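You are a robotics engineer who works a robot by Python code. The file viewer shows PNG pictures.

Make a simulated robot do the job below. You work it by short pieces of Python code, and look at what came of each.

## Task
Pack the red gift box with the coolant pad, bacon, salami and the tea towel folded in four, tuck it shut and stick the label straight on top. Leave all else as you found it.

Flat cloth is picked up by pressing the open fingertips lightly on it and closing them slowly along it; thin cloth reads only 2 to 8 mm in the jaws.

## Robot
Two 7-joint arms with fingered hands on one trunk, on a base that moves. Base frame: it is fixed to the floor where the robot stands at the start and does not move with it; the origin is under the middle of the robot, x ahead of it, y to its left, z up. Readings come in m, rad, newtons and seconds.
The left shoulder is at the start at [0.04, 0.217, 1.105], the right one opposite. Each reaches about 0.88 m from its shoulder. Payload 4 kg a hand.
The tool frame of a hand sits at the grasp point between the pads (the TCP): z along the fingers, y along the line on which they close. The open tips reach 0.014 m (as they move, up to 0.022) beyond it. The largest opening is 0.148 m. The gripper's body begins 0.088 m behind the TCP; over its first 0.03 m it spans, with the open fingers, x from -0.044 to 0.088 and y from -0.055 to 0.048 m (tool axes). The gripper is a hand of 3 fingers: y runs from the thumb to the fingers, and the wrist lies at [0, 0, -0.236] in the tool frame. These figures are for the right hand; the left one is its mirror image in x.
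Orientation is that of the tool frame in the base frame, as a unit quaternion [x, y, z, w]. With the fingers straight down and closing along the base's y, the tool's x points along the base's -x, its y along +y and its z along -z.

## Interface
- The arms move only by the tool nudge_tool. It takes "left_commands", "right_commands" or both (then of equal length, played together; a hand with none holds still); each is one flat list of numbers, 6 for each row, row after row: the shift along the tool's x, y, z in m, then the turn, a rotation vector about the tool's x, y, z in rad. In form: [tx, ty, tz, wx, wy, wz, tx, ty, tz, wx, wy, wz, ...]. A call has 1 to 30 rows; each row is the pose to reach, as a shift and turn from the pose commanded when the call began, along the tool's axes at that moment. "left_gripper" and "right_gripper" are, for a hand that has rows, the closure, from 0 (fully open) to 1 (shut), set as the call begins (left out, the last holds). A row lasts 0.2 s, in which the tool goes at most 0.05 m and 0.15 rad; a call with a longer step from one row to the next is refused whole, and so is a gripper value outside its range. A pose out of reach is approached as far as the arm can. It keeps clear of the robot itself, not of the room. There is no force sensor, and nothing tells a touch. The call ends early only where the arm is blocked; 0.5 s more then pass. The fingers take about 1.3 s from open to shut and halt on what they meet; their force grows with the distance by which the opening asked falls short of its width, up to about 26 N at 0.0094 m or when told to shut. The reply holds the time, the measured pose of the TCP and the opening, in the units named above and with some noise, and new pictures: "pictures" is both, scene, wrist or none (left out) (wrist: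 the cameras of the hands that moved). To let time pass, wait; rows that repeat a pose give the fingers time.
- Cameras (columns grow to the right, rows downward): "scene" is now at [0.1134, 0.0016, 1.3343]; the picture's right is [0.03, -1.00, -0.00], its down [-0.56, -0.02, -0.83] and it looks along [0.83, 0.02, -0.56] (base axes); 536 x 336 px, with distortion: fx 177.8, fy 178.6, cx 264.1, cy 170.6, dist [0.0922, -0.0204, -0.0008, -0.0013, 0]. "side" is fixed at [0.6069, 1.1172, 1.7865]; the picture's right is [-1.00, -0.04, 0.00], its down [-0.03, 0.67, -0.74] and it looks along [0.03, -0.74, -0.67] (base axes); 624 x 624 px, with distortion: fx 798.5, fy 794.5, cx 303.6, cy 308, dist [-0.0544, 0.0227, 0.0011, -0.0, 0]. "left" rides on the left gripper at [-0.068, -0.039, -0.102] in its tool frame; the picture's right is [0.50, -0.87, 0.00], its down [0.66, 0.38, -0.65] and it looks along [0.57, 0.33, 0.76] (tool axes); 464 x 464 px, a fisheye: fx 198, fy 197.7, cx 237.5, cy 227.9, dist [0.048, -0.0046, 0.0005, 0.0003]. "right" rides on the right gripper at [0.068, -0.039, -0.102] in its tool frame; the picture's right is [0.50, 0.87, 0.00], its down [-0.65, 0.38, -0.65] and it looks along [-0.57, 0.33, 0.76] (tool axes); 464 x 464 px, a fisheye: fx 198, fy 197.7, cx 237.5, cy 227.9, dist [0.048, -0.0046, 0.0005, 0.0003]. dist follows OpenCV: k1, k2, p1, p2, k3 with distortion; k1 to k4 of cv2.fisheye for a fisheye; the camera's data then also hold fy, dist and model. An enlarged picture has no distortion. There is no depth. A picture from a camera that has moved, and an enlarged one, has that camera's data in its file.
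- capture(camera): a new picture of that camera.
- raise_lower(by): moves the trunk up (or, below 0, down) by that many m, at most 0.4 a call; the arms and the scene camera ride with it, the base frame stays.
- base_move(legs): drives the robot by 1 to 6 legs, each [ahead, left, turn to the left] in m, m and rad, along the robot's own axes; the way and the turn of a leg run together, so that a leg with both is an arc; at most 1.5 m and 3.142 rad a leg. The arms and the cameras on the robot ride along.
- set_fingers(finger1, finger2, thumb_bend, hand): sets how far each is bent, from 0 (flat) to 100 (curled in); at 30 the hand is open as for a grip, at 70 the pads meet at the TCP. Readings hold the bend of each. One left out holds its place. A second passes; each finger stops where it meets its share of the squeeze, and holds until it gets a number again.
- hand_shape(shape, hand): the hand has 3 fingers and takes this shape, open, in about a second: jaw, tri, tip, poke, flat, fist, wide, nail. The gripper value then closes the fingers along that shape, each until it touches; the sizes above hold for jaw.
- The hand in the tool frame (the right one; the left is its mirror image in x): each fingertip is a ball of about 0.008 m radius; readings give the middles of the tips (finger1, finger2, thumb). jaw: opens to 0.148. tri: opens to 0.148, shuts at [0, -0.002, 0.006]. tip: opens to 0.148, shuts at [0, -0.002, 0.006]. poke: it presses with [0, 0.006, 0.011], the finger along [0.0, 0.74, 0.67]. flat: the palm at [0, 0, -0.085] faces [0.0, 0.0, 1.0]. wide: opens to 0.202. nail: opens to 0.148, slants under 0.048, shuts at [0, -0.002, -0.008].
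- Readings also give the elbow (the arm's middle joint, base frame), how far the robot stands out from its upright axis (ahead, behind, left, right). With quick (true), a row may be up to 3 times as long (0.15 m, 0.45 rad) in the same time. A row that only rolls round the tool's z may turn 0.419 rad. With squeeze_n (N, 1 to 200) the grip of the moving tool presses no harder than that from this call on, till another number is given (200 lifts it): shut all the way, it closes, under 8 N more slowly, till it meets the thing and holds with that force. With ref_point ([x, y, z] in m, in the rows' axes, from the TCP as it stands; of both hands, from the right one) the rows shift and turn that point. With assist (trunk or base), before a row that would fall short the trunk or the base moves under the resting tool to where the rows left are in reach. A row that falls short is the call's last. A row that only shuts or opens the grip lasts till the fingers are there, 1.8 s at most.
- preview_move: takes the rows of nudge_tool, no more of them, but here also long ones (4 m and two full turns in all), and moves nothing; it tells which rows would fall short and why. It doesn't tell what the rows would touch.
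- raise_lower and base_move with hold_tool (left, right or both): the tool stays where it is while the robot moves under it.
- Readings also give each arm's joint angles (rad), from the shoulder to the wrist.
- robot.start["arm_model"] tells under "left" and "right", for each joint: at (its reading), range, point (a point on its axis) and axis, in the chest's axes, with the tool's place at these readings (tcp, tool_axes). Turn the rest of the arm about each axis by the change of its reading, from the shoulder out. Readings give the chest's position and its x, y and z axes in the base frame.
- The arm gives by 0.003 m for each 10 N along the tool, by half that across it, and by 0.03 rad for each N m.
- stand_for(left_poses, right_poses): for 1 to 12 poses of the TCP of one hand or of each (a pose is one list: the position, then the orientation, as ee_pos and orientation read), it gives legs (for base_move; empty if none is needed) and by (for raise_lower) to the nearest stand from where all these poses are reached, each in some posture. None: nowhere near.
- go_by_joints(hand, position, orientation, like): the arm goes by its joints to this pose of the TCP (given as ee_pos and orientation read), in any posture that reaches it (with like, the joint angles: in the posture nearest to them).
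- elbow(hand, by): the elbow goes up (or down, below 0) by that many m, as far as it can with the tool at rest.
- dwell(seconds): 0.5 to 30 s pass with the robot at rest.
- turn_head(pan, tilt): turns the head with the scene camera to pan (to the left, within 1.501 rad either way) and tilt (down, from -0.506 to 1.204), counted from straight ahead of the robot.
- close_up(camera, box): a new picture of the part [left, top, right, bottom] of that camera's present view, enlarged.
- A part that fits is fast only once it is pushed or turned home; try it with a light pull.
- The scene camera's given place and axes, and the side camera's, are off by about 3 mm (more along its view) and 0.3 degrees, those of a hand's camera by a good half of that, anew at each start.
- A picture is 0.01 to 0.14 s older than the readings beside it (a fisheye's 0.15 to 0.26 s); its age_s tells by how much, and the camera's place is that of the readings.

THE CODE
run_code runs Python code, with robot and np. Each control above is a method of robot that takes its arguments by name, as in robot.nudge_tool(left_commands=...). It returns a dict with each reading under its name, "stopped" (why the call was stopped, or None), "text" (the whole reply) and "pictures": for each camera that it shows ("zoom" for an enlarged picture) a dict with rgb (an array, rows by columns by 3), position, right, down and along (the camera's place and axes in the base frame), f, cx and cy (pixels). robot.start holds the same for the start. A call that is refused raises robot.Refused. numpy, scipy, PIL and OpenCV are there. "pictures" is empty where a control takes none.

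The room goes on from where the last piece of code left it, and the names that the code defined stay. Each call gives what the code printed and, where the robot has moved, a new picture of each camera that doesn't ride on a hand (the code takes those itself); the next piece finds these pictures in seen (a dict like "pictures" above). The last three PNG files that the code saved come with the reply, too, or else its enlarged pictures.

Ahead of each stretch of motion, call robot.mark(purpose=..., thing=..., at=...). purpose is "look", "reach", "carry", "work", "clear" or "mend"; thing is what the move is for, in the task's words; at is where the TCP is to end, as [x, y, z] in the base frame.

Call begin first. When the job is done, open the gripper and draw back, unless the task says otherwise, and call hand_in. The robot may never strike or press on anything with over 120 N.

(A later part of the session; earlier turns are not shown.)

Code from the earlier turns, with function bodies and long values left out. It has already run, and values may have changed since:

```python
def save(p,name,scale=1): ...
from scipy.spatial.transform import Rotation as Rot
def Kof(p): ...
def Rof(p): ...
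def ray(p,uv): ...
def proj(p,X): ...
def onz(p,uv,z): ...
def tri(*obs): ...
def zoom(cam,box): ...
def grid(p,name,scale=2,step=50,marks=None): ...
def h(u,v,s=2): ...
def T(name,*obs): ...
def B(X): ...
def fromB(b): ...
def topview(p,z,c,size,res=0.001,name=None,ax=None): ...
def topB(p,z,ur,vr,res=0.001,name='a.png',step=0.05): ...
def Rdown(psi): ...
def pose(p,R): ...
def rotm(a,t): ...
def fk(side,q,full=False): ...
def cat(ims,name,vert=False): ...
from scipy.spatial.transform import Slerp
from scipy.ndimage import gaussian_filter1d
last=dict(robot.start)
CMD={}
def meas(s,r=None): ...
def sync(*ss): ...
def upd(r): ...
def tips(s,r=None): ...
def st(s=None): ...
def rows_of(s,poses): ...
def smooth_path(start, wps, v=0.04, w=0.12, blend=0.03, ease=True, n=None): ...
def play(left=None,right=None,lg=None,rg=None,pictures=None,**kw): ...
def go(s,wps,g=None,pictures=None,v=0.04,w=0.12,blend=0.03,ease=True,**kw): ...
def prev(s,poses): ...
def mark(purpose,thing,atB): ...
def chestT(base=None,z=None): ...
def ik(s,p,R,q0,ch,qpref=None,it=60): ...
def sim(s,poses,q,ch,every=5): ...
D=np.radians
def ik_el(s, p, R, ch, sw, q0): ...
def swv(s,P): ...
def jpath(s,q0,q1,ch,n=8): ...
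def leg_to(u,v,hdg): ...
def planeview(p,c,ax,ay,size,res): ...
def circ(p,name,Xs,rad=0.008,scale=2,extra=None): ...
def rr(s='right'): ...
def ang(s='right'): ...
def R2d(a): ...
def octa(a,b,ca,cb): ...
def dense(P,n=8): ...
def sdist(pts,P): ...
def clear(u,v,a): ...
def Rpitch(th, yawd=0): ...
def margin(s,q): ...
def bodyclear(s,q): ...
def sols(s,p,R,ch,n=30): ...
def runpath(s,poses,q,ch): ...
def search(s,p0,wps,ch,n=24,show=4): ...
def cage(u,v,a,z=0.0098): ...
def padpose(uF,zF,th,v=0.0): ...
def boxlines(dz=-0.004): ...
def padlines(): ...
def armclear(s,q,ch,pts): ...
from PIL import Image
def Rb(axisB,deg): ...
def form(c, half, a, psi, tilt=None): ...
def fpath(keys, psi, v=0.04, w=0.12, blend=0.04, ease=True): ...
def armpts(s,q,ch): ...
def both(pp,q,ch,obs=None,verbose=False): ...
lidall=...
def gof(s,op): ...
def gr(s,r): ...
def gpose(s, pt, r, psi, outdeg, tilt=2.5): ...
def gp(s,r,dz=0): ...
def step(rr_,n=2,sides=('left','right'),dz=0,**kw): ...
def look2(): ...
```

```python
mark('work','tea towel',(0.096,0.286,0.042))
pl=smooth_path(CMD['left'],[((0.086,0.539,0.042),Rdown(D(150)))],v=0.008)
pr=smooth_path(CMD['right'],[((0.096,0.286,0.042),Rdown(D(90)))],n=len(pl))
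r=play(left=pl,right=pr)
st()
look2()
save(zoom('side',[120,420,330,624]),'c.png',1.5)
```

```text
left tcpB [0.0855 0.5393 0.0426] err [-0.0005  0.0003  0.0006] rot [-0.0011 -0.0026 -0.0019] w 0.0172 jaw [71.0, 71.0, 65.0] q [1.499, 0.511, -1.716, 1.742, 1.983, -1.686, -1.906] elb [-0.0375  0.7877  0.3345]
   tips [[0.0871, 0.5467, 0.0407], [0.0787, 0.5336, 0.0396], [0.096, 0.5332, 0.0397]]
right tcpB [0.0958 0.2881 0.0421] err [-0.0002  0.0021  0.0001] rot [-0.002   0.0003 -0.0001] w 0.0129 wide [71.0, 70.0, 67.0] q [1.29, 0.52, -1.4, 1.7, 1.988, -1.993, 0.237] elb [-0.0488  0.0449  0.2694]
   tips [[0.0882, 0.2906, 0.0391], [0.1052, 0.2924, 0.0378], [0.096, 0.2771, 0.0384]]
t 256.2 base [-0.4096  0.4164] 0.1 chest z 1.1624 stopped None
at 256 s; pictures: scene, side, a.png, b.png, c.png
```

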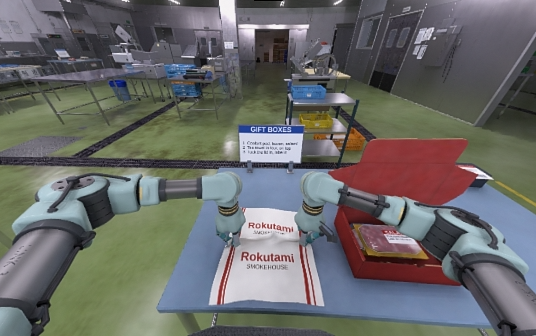

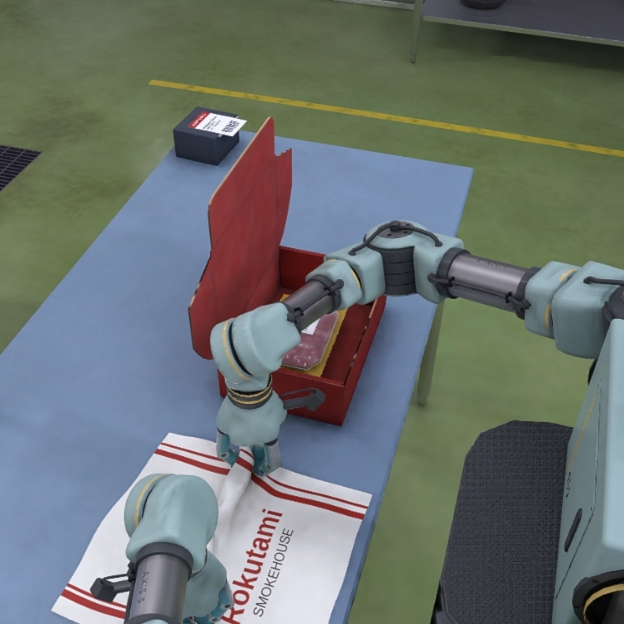

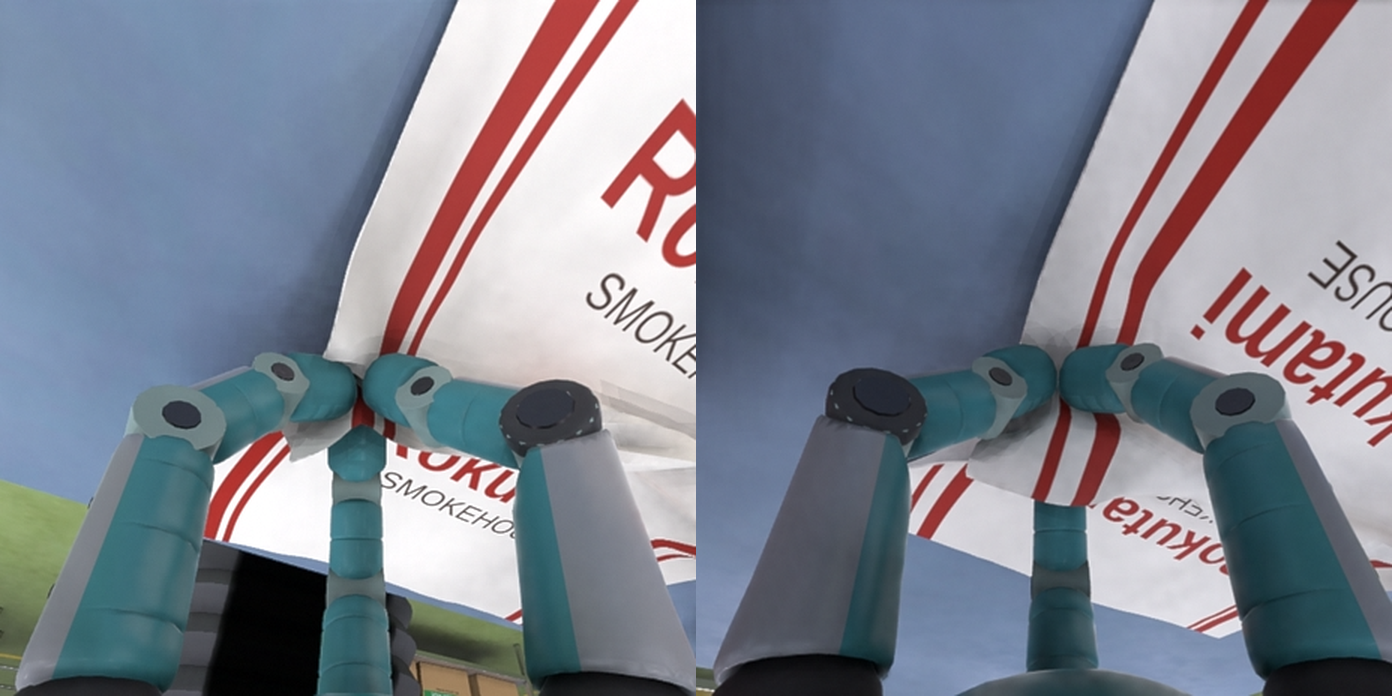

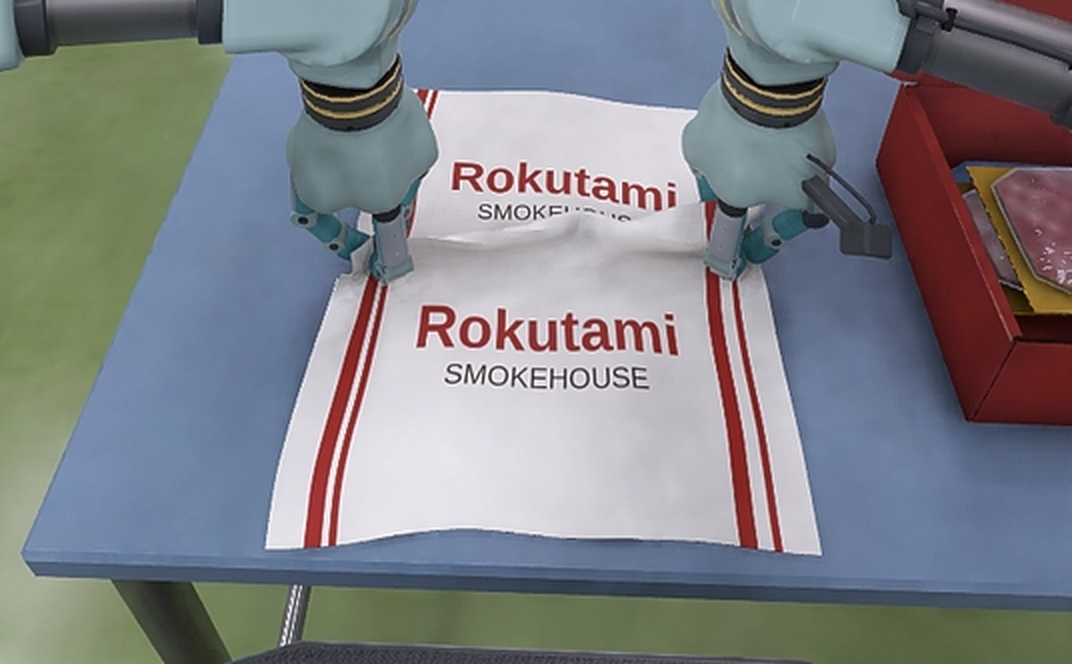

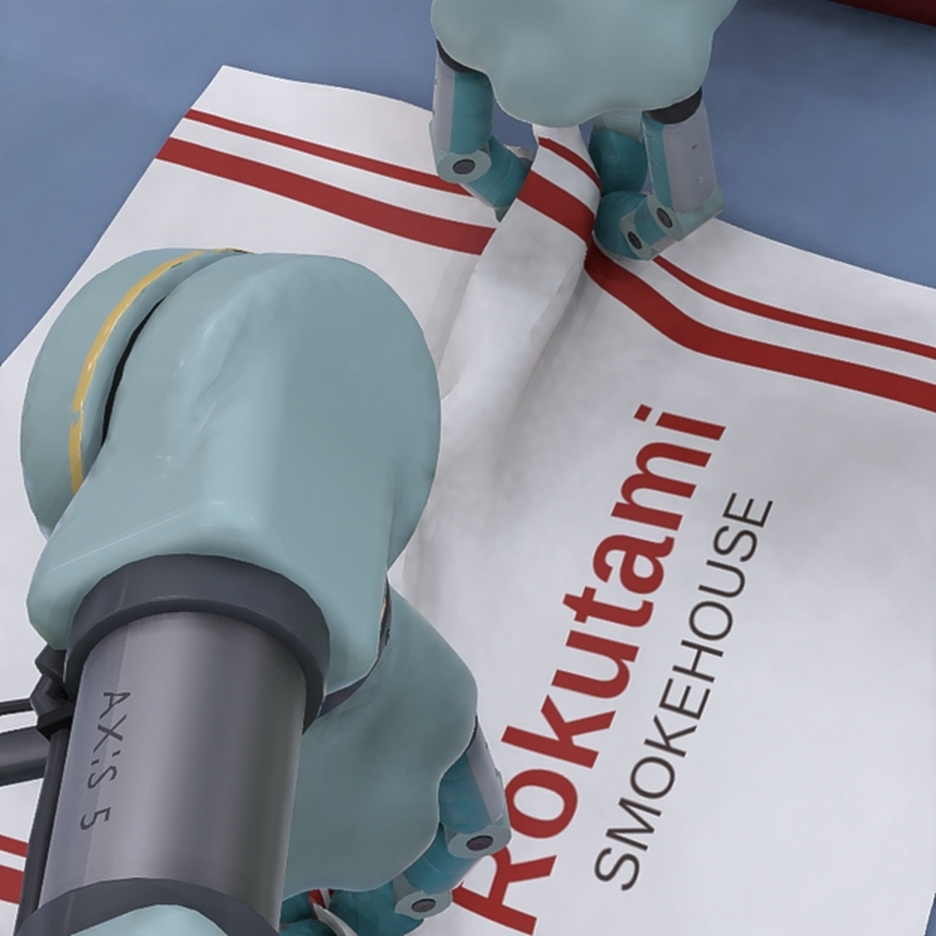

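```python
psi1={'left':150,'right':90}
k1=[[0.091,0.4125,0.042,0.1265,2.3,0,0],[0.10,0.43,0.14,0.1265,1.5,0,-5],[0.15,0.447,0.225,0.127,0,0,-14],[0.205,0.447,0.235,0.127,0,0,-20]]
psi1={'left':150-2.3,'right':90-2.3}
p1=fpath(k1,psi1,v=0.028)
print(B(p1['left'][0][0]),B(p1['right'][0][0]),len(p1['left']))
q=both(p1,{s:np.array(last[s+'_joint angles']) for s in('left','right')},chestT(),lidall)
print(robot.preview_move(left_commands=rows_of('left',p1['left']),right_commands=rows_of('right',p1['right']))['text'])
mark('work','tea towel',(0.205,0.32,0.235))
r=play(**p1)
st()
pR=robot.capture(camera='right')['pictures']['right']; pL=robot.capture(camera='left')['pictures']['left']
cat([Image.fromarray(pL['rgb']).resize((696,696)),Image.fromarray(pR['rgb']).resize((696,696))],'a.png')
zs=zoom('scene',[180,130,360,290]); save(zs,'b.png',2)
zd=zoom('side',[40,380,300,624]); save(zd,'c.png',1.5)
```

```text
[0.0869 0.5405 0.0507] [0.0967 0.2876 0.0507] 12
   left margin 0.71 jump 0.06 err 0.000 body 0.172 obs 0.341 [ 1.51  0.51 -1.71  1.73  1.99 -1.69 -1.92] [ 1.77  0.53 -1.57  1.56  2.   -1.8  -2.11]
   right margin 0.71 jump 0.06 err 0.000 body 0.161 obs 0.100 [ 1.3   0.52 -1.4   1.7   2.   -2.    0.24] [ 1.61  0.38 -1.3   1.5   1.98 -2.09  0.24]
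   arm-arm 0.253
every row is in reach
left fingertips at the last pose, as now bent (base frame): [[0.892, 0.674, 1.038], [0.881, 0.663, 1.034], [0.896, 0.657, 1.04]]
right fingertips at the last pose, as now bent (base frame): [[0.818, 0.427, 1.034], [0.833, 0.423, 1.038], [0.82, 0.412, 1.035]]
left tcpB [0.2067 0.5753 0.2352] err [0.0017 0.0013 0.0002] rot [ 0.0014 -0.0018 -0.0005] w 0.0172 jaw [71.0, 71.0, 65.0] q [1.772, 0.541, -1.562, 1.573, 2.005, -1.813, -2.1] elb [-0.0449  0.7972  0.4236]
   tips [[0.2091, 0.5826, 0.2341], [0.2009, 0.5699, 0.2313], [0.2172, 0.5688, 0.236]]
right tcpB [0.2053 0.3217 0.2349] err [ 0.0003  0.0017 -0.0001] rot [ 0.0001 -0.0007  0.0007] w 0.0129 wide [71.0, 70.0, 67.0] q [1.616, 0.387, -1.311, 1.524, 1.984, -2.087, 0.255] elb [-0.0197  0.0902  0.3796]
   tips [[0.1993, 0.3245, 0.2295], [0.2158, 0.3256, 0.2341], [0.2063, 0.3107, 0.2313]]
t 259.3 base [-0.4096  0.4164] 0.1 chest z 1.1621 stopped None
at 262 s; pictures: scene, side, a.png, b.png, c.png
```

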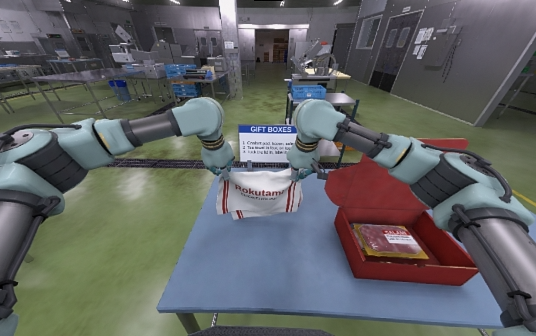

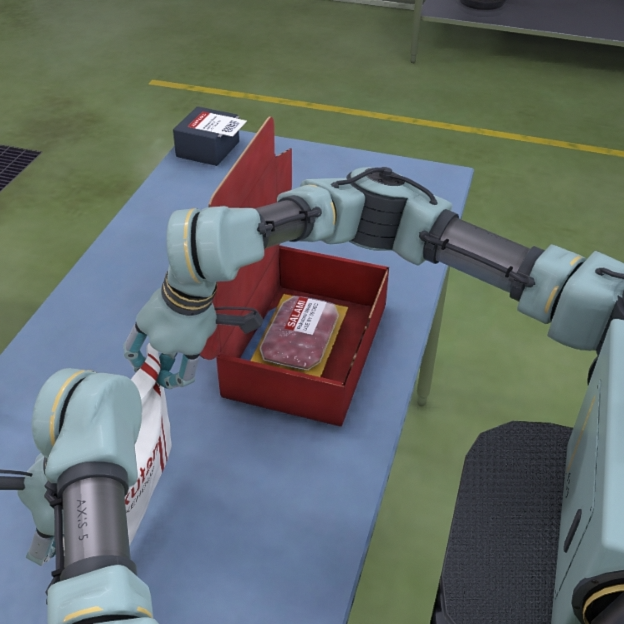

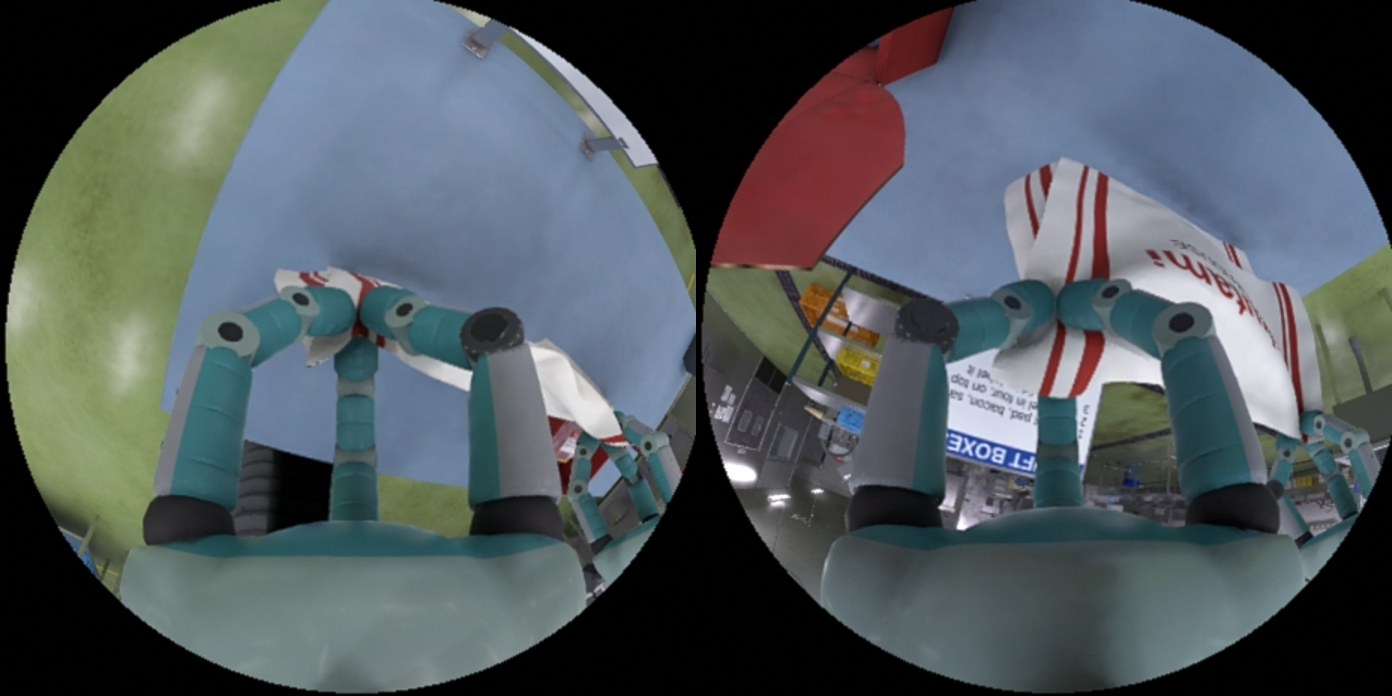

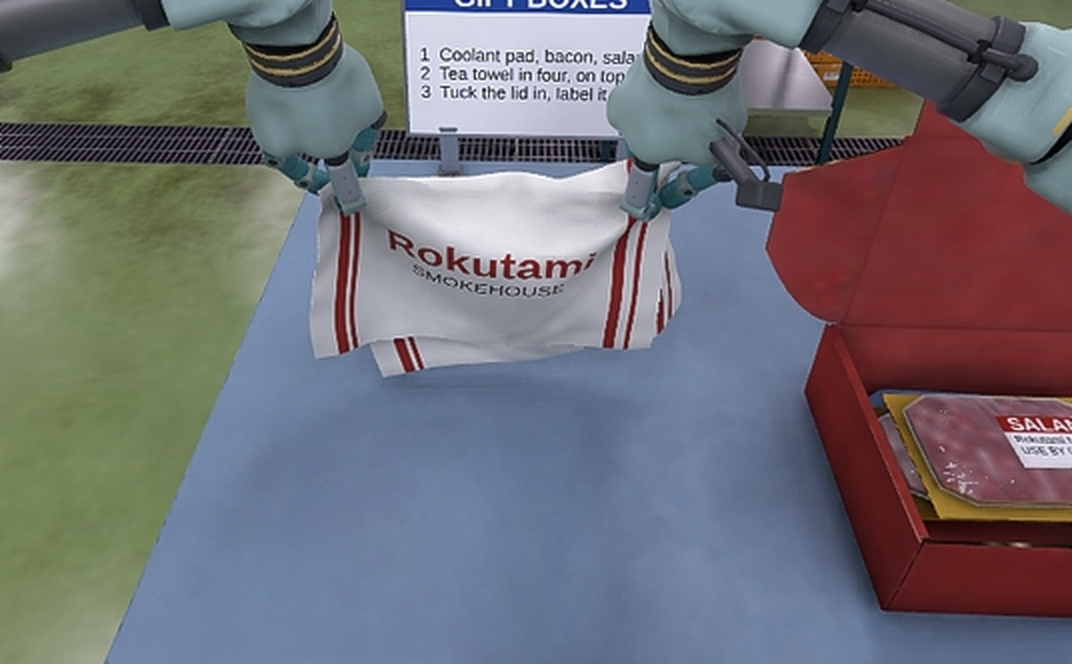

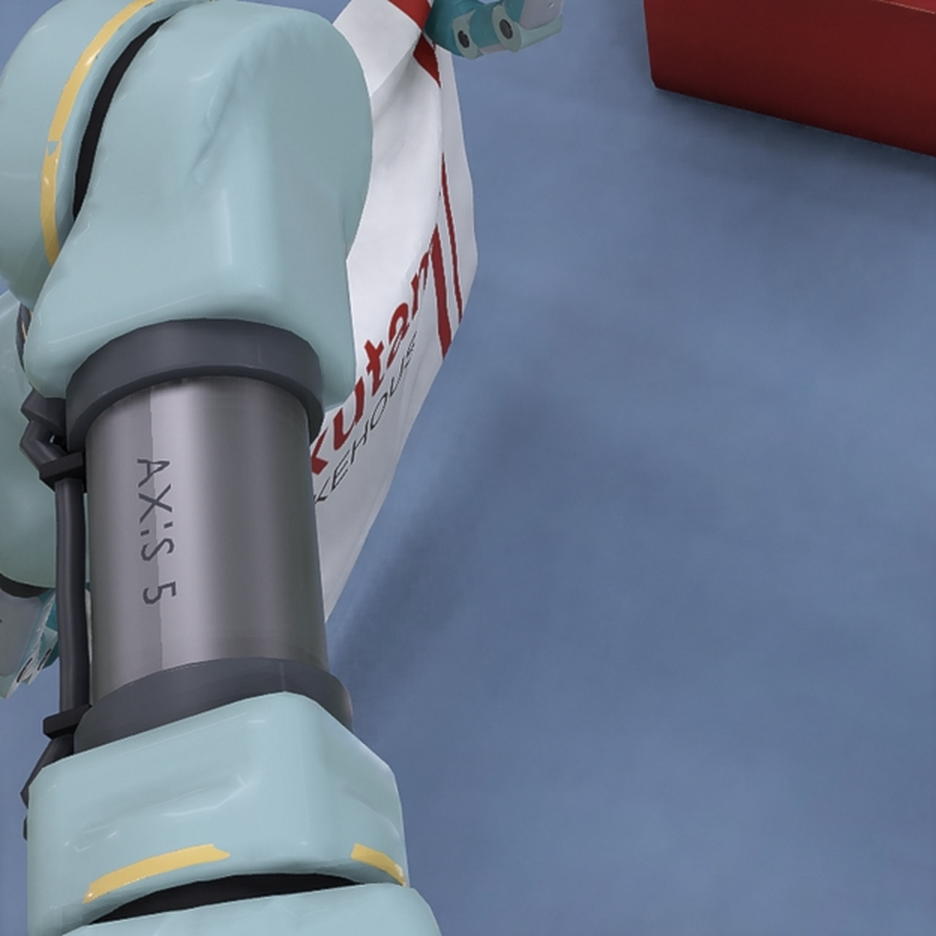

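```python
zr=zoom('right',[180,80,430,330]); save(zr,'a.png',2)
zs=zoom('scene',[205,160,315,228]); save(zs,'b.png',2)
zl=zoom('left',[160,150,310,300]); save(zl,'c.png',2)
```

```text
at 262 s; pictures: a.png, b.png, c.png
```

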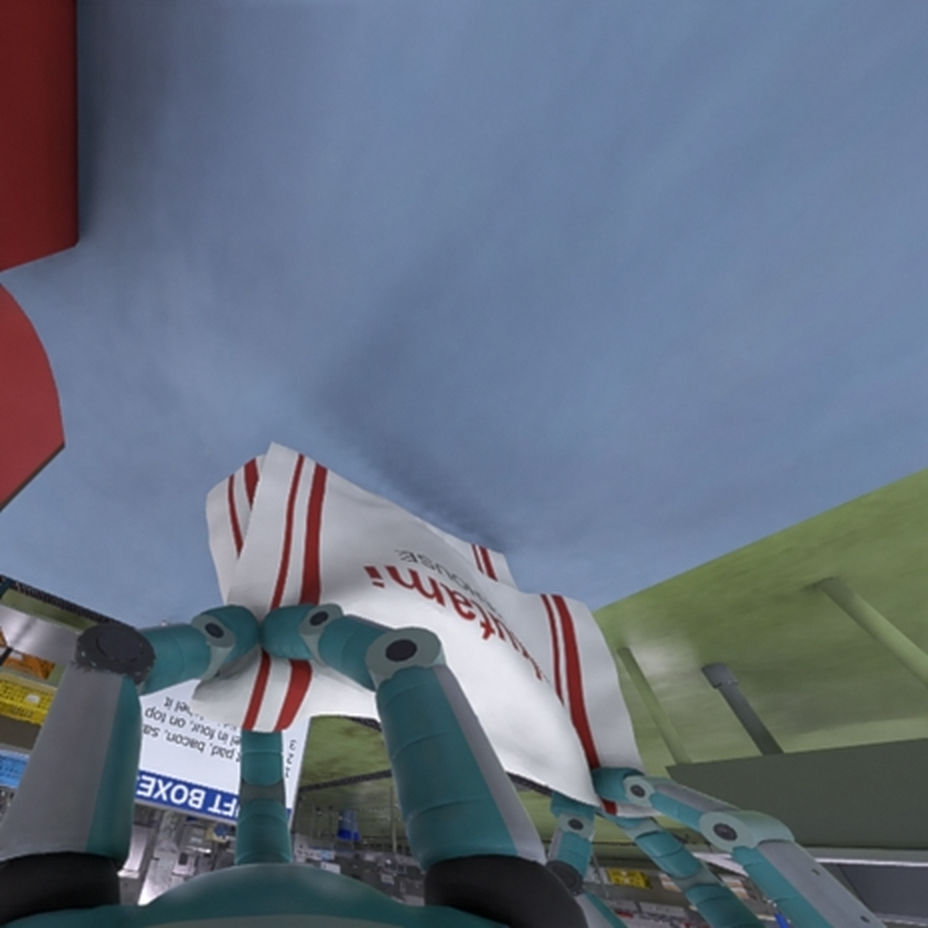

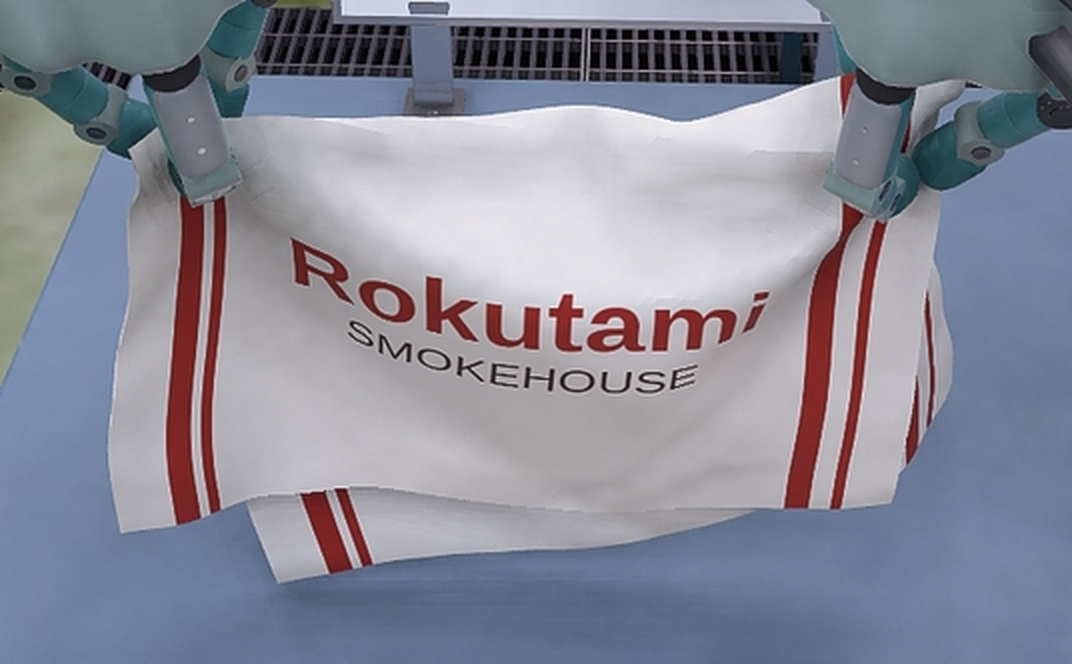

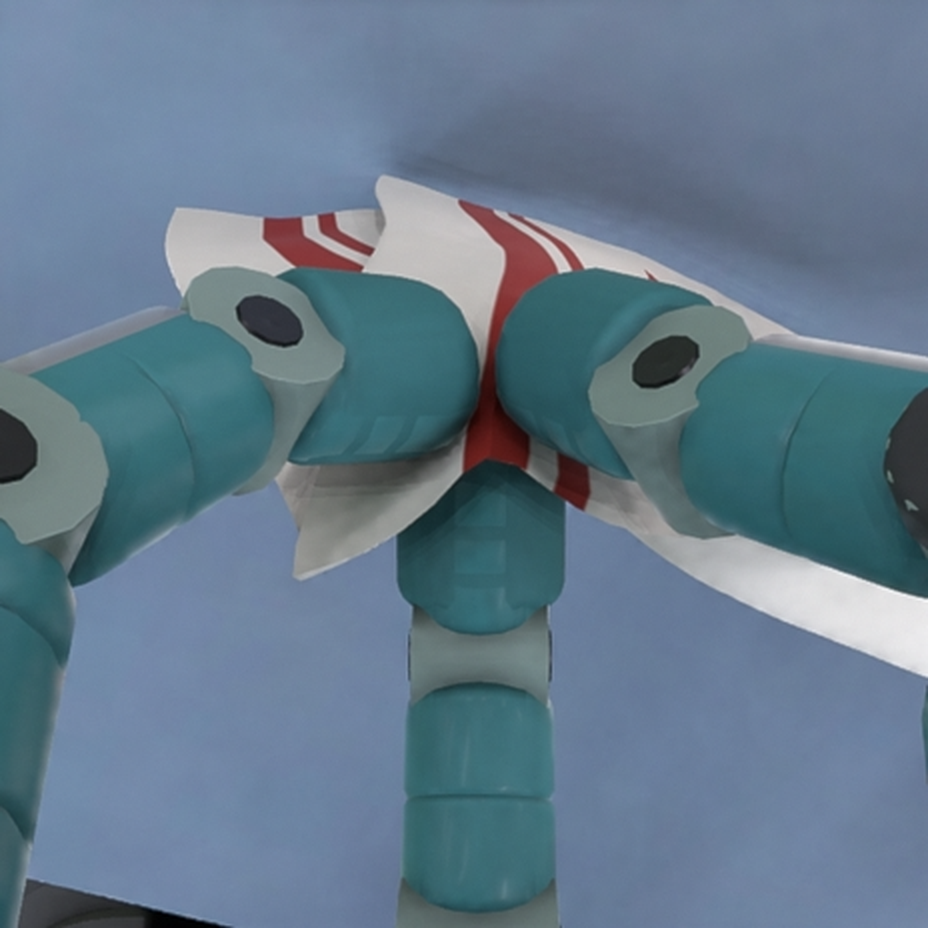

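```python
def TB(n,*obs):
    o=tri(*obs); X=o[0] if isinstance(o,tuple) else o
    print(n,B(X).round(4),o[1] if isinstance(o,tuple) else ''); return B(X)
TB('NL',(zs,h(121,532)),(zr,h(586,604)),(zl,h(176,209)))
TB('FL',(zs,h(279,582)),(zr,h(503,554)),(zl,h(382,176)))
TB('NR',(zs,h(892,503)),(zr,h(273,443)))
TB('FR',(zs,h(953,378)),(zr,h(207,495)))
print(B(last['left_ee_pos']),B(last['right_ee_pos']))
```

```text
NL [0.1809 0.6162 0.0599] [0.0024, 0.0027, 0.0022]
FL [0.2063 0.5641 0.0007] [0.0037, 0.0026, 0.0028]
NR [0.2135 0.3058 0.052 ] [0.0003, 0.0003]
FR [0.2558 0.2775 0.0818] [0.0004, 0.0004]
[0.2067 0.5753 0.2352] [0.2053 0.3217 0.2349]
at 262 s; pictures: none, as the robot has not moved
```

```python
def twopath(kl,kr,n=None,v=0.028,w=0.12,blend=0.04,ease=True):
    # same number of waypoints for both hands, common timing
    K={'left':[(B(CMD['left'][0]),CMD['left'][1])]+list(kl),'right':[(B(CMD['right'][0]),CMD['right'][1])]+list(kr)}
    m_=len(kl); d=[max(max(np.linalg.norm(np.array(K[s][i+1][0])-np.array(K[s][i][0])),Rot.from_matrix(K[s][i][1].T@K[s][i+1][1]).magnitude()*v/w) for s in K)+1e-6 for i in range(m_)]
    s_=np.r_[0,np.cumsum(d)];N=600;ss=np.linspace(0,s_[-1],N)
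    m=n or int(np.ceil(s_[-1]/v))+(2 if ease else 0); wt=np.ones(m)
    if ease and m>=5: wt[0]=wt[-1]=0.35;wt[1]=wt[-2]=0.75
    f=np.cumsum(wt)/wt.sum()*(N-1); out={}
    for s in K:
        P=np.array([fromB(k[0]) for k in K[s]]); Rs=Rot.from_matrix(np.array([k[1] for k in K[s]]))
        PP=np.array([np.interp(ss,s_,P[:,j]) for j in range(3)]).T; Q=Slerp(s_,Rs)(np.clip(ss,0,s_[-1])).as_quat()
        for i in range(1,N):
            if Q[i]@Q[i-1]<0: Q[i]*=-1
        if m_>1 and blend>0:
            sg=min(blend/2/(s_[-1]/N),N/8);k=int(4*sg)+1
            sm=lambda A:gaussian_filter1d(np.r_[2*A[0]-A[k:0:-1],A,2*A[-1]-A[-2:-k-2:-1]],sg,axis=0)[k:-k]
            PP=sm(PP);Q=sm(Q)
        o=[]
        for x in f:
            i=min(int(x),N-2);a=x-i; o.append((PP[i]*(1-a)+PP[i+1]*a,Rot.from_quat(Q[i]*(1-a)+Q[i+1]*a).as_matrix()))
        o[-1]=(P[-1],Rs[-1].as_matrix()); out[s]=o
    return out
def qnow(): return {s:np.array(last[s+'_joint angles']) for s in('left','right')}
def prev2(pp):
    idx=np.unique(np.linspace(0,len(pp['left'])-1,min(len(pp['left']),30)).round().astype(int))
    print(robot.preview_move(**{s+'_commands':rows_of(s,[pp[s][i] for i in idx]) for s in pp})['text'].split('\n')[0:3])
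kl=[((0.13,0.572,0.262),Rb([0,1,0],-12)@Rdown(D(148))),((-0.07,0.57,0.258),Rdown(D(146))),((0.185,0.565,0.03),Rdown(D(135)))]
kr=[((0.13,0.32,0.25),Rb([0,1,0],-12)@Rdown(D(88))),((-0.07,0.32,0.215),Rdown(D(86))),((0.12,0.32,0.03),Rdown(D(75)))]
pp=twopath(kl,kr,v=0.026,blend=0.04)
print(len(pp['left']),[round(float(np.linalg.norm(a[0]-b[0])),3) for a,b in zip(pp['left'],pp['right'])])
print([B(a[0])[[0,2]].round(3).tolist() for a in pp['left']])
q=both(pp,qnow(),chestT(),lidall); prev2(pp)
```

```text
27 [0.254, 0.253, 0.253, 0.252, 0.252, 0.252, 0.252, 0.252, 0.253, 0.253, 0.253, 0.253, 0.253, 0.252, 0.252, 0.251, 0.251, 0.251, 0.251, 0.251, 0.251, 0.251, 0.251, 0.252, 0.253, 0.253, 0.253]
[[0.197, 0.238], [0.179, 0.244], [0.156, 0.252], [0.132, 0.259], [0.108, 0.261], [0.084, 0.261], [0.06, 0.261], [0.035, 0.26], [0.011, 0.26], [-0.014, 0.259], [-0.037, 0.258], [-0.054, 0.255], [-0.053, 0.245], [-0.038, 0.23], [-0.02, 0.213], [-0.002, 0.197], [0.017, 0.18], [0.035, 0.164], [0.054, 0.147], [0.072, 0.131], [0.091, 0.114], [0.109, 0.098], [0.128, 0.081], [0.146, 0.065], [0.165, 0.048], [0.179, 0.036], [0.185, 0.03]]
   left margin 0.27 jump 0.11 err 0.000 body 0.066 obs 0.345 [ 1.78  0.54 -1.57  1.58  2.03 -1.82 -2.09] [ 1.4   0.4  -1.56  1.22  1.98 -1.77 -2.54]
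   right margin 0.26 jump 0.09 err 0.000 body 0.061 obs 0.101 [ 1.62  0.39 -1.32  1.53  2.01 -2.09  0.26] [ 1.31  0.41 -1.45  1.53  1.95 -1.92  0.42]
   arm-arm 0.249
['every row is in reach', 'left fingertips at the last pose, as now bent (base frame): [[0.871, 0.669, 0.832], [0.857, 0.661, 0.832], [0.872, 0.652, 0.831]]', 'right fingertips at the last pose, as now bent (base frame): [[0.735, 0.45, 0.831], [0.75, 0.443, 0.83], [0.735, 0.435, 0.83]]']
at 262 s; pictures: scene, side
```

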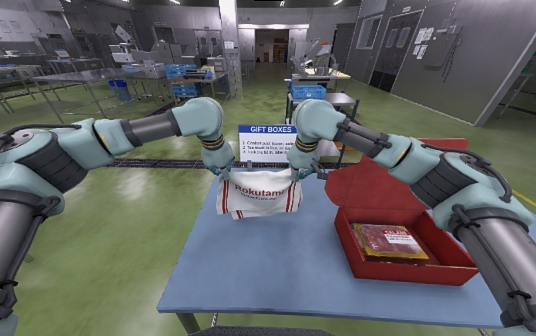

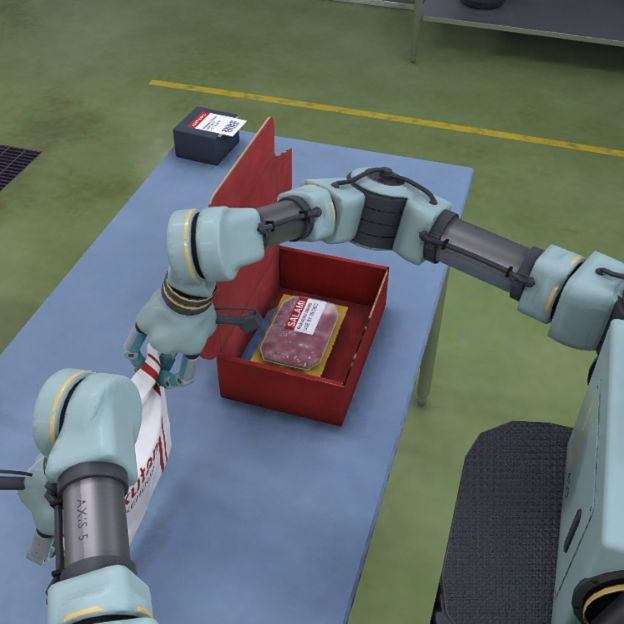

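```python
mark('work','tea towel',(0.12,0.32,0.03))
r=play(**pp)
st()
pR=robot.capture(camera='right')['pictures']['right']; pL=robot.capture(camera='left')['pictures']['left']
cat([Image.fromarray(pL['rgb']).resize((696,696)),Image.fromarray(pR['rgb']).resize((696,696))],'a.png')
zs=zoom('scene',[170,200,360,325]); save(zs,'b.png',2)
topB(zs,0.0,(-0.12,0.3),(0.22,0.68),0.0006,'c.png',0.05)
```

```text
left tcpB [0.186 0.566 0.03 ] err [ 0.001  0.001 -0.   ] rot [-0.0014 -0.0025 -0.0016] w 0.0172 jaw [71.0, 71.0, 65.0] q [1.41, 0.408, -1.567, 1.25, 1.99, -1.766, -2.529] elb [-0.0264  0.7531  0.3   ]
   tips [[0.1895, 0.5728, 0.0281], [0.1783, 0.5622, 0.0283], [0.1945, 0.5574, 0.0271]]
right tcpB [0.1207 0.3222 0.0285] err [ 0.0007  0.0022 -0.0015] rot [ 0.0044  0.0009 -0.0049] w 0.0125 wide [71.0, 70.0, 67.0] q [1.325, 0.408, -1.468, 1.548, 1.957, -1.911, 0.428] elb [-0.0309  0.0841  0.2751]
   tips [[0.114, 0.3266, 0.0255], [0.1295, 0.323, 0.0249], [0.1181, 0.3115, 0.0248]]
t 268.0 base [-0.4096  0.4164] 0.1 chest z 1.1603 stopped None
at 268 s; pictures: scene, side, a.png, b.png, c.png
```

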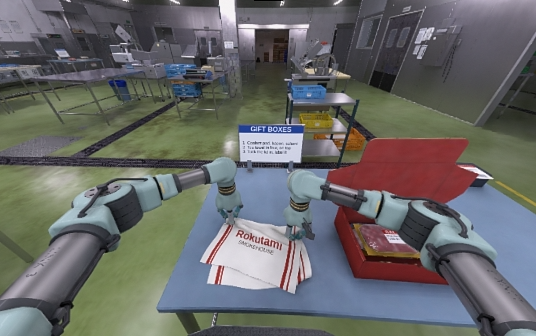

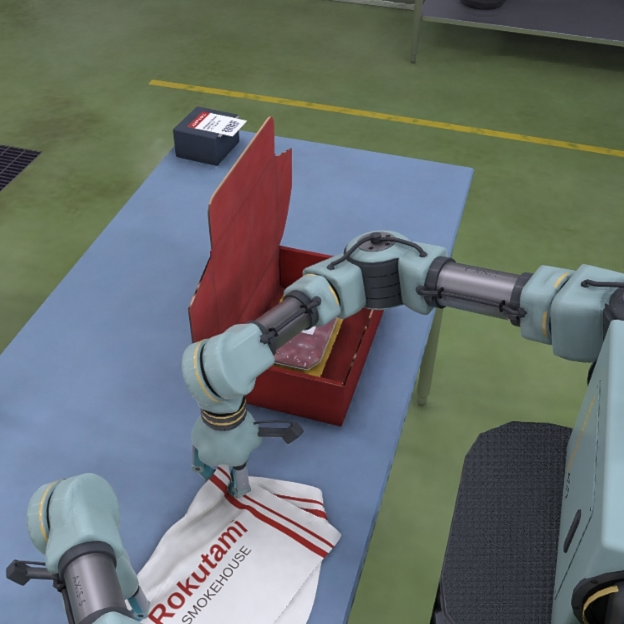

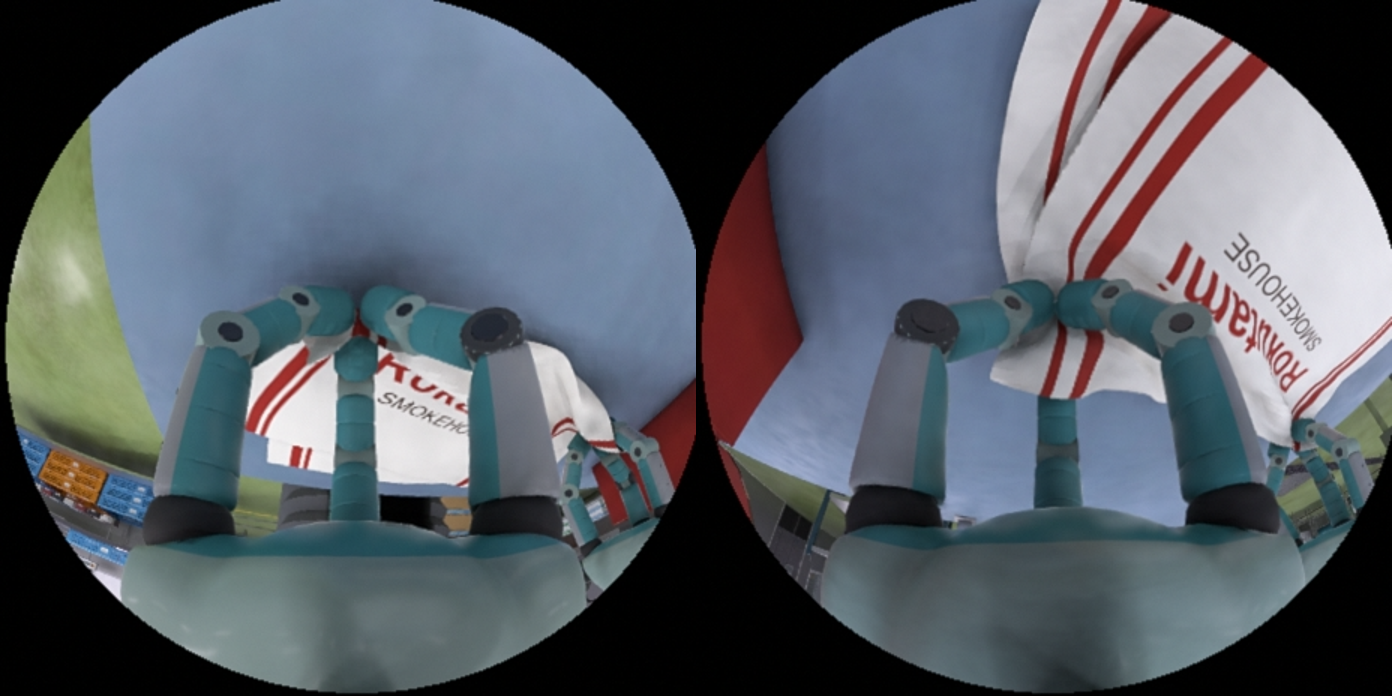

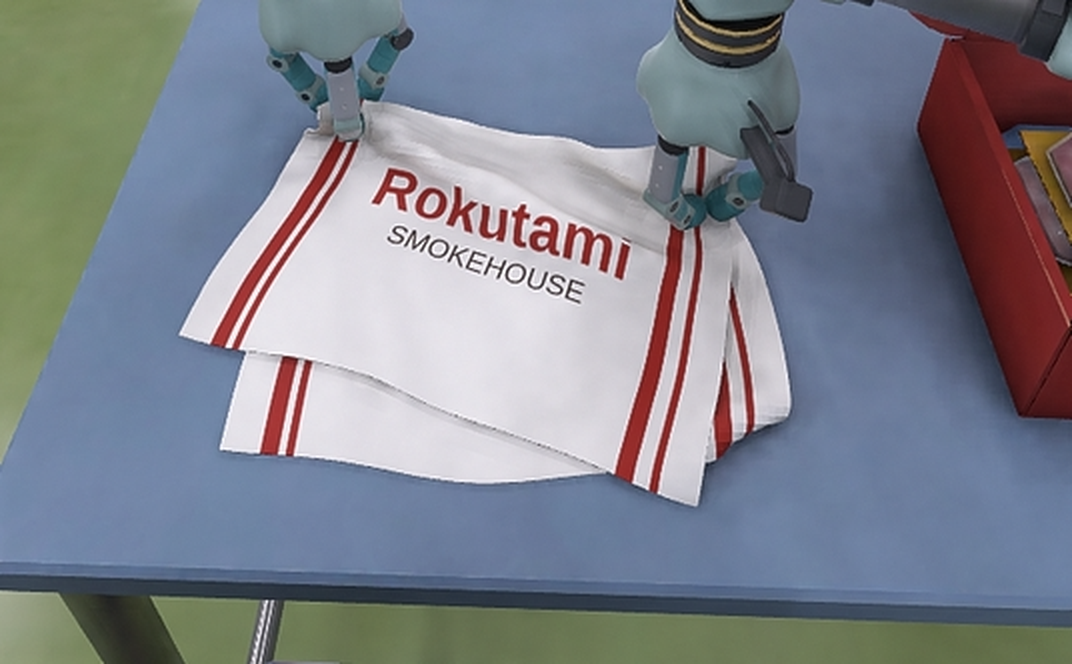

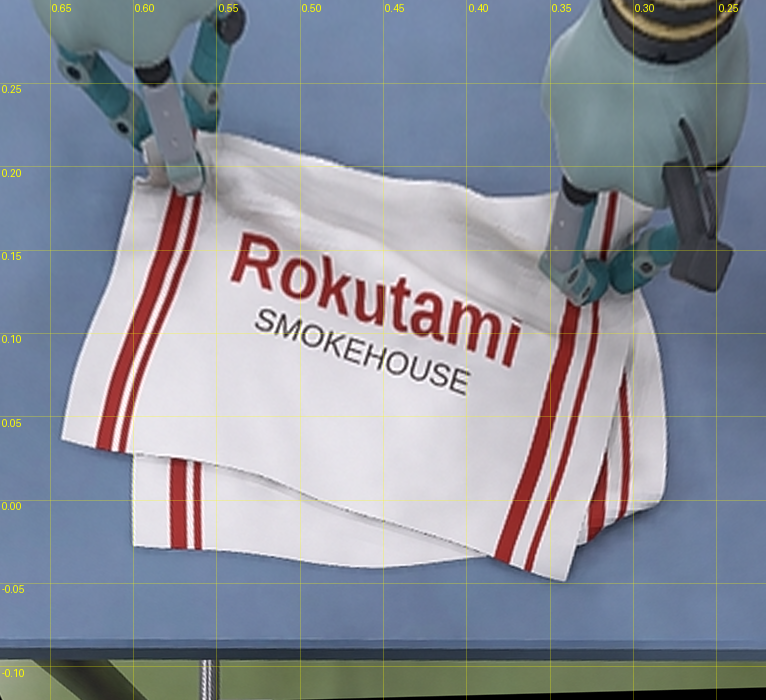

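```python
mark('clear','tea towel',(0.165,0.315,0.075))
pp=twopath([((0.188,0.565,0.028),Rdown(D(135)))],[((0.126,0.319,0.028),Rdown(D(75)))],n=2)
play(**pp,lg=gr('left',0.03),rg=gr('right',0.03),squeeze_n=200)
pp=twopath([((0.205,0.562,0.035),Rdown(D(135))),((0.20,0.562,0.08),Rdown(D(135)))],[((0.165,0.314,0.04),Rdown(D(75))),((0.17,0.314,0.085),Rdown(D(75)))],v=0.016,blend=0.02)
r=play(**pp)
st()
pR=robot.capture(camera='right')['pictures']['right']; pL=robot.capture(camera='left')['pictures']['left']
cat([Image.fromarray(pL['rgb']).resize((696,696)),Image.fromarray(pR['rgb']).resize((696,696))],'a.png')
zs=zoom('scene',[170,200,360,325]); save(zs,'b.png',2)
topB(zs,0.0,(-0.12,0.3),(0.22,0.68),0.0006,'c.png',0.05)
```

```text
left tcpB [0.2001 0.5621 0.0793] err [ 0.0001  0.0001 -0.0007] rot [-0.0014 -0.0025 -0.0016] w 0.0434 jaw [58.0, 58.0, 58.0] q [1.494, 0.379, -1.548, 1.192, 2.093, -1.864, -2.517] elb [-0.0185  0.7417  0.3288]
   tips [[0.2074, 0.5906, 0.0735], [0.171, 0.5549, 0.0731], [0.2212, 0.5422, 0.0727]]
right tcpB [0.1701 0.3175 0.0853] err [0.0001 0.0035 0.0003] rot [ 0.0019 -0.0005  0.0034] w 0.0436 wide [58.0, 58.0, 58.0] q [1.429, 0.349, -1.422, 1.335, 2.079, -2.005, 0.328] elb [-0.0225  0.1047  0.3097]
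   tips [[0.1493, 0.3391, 0.0793], [0.1989, 0.3248, 0.0791], [0.1618, 0.2881, 0.0792]]
t 271.6 base [-0.4096  0.4164] 0.1 chest z 1.1607 stopped None
at 272 s; pictures: scene, side, a.png, b.png, c.png
```

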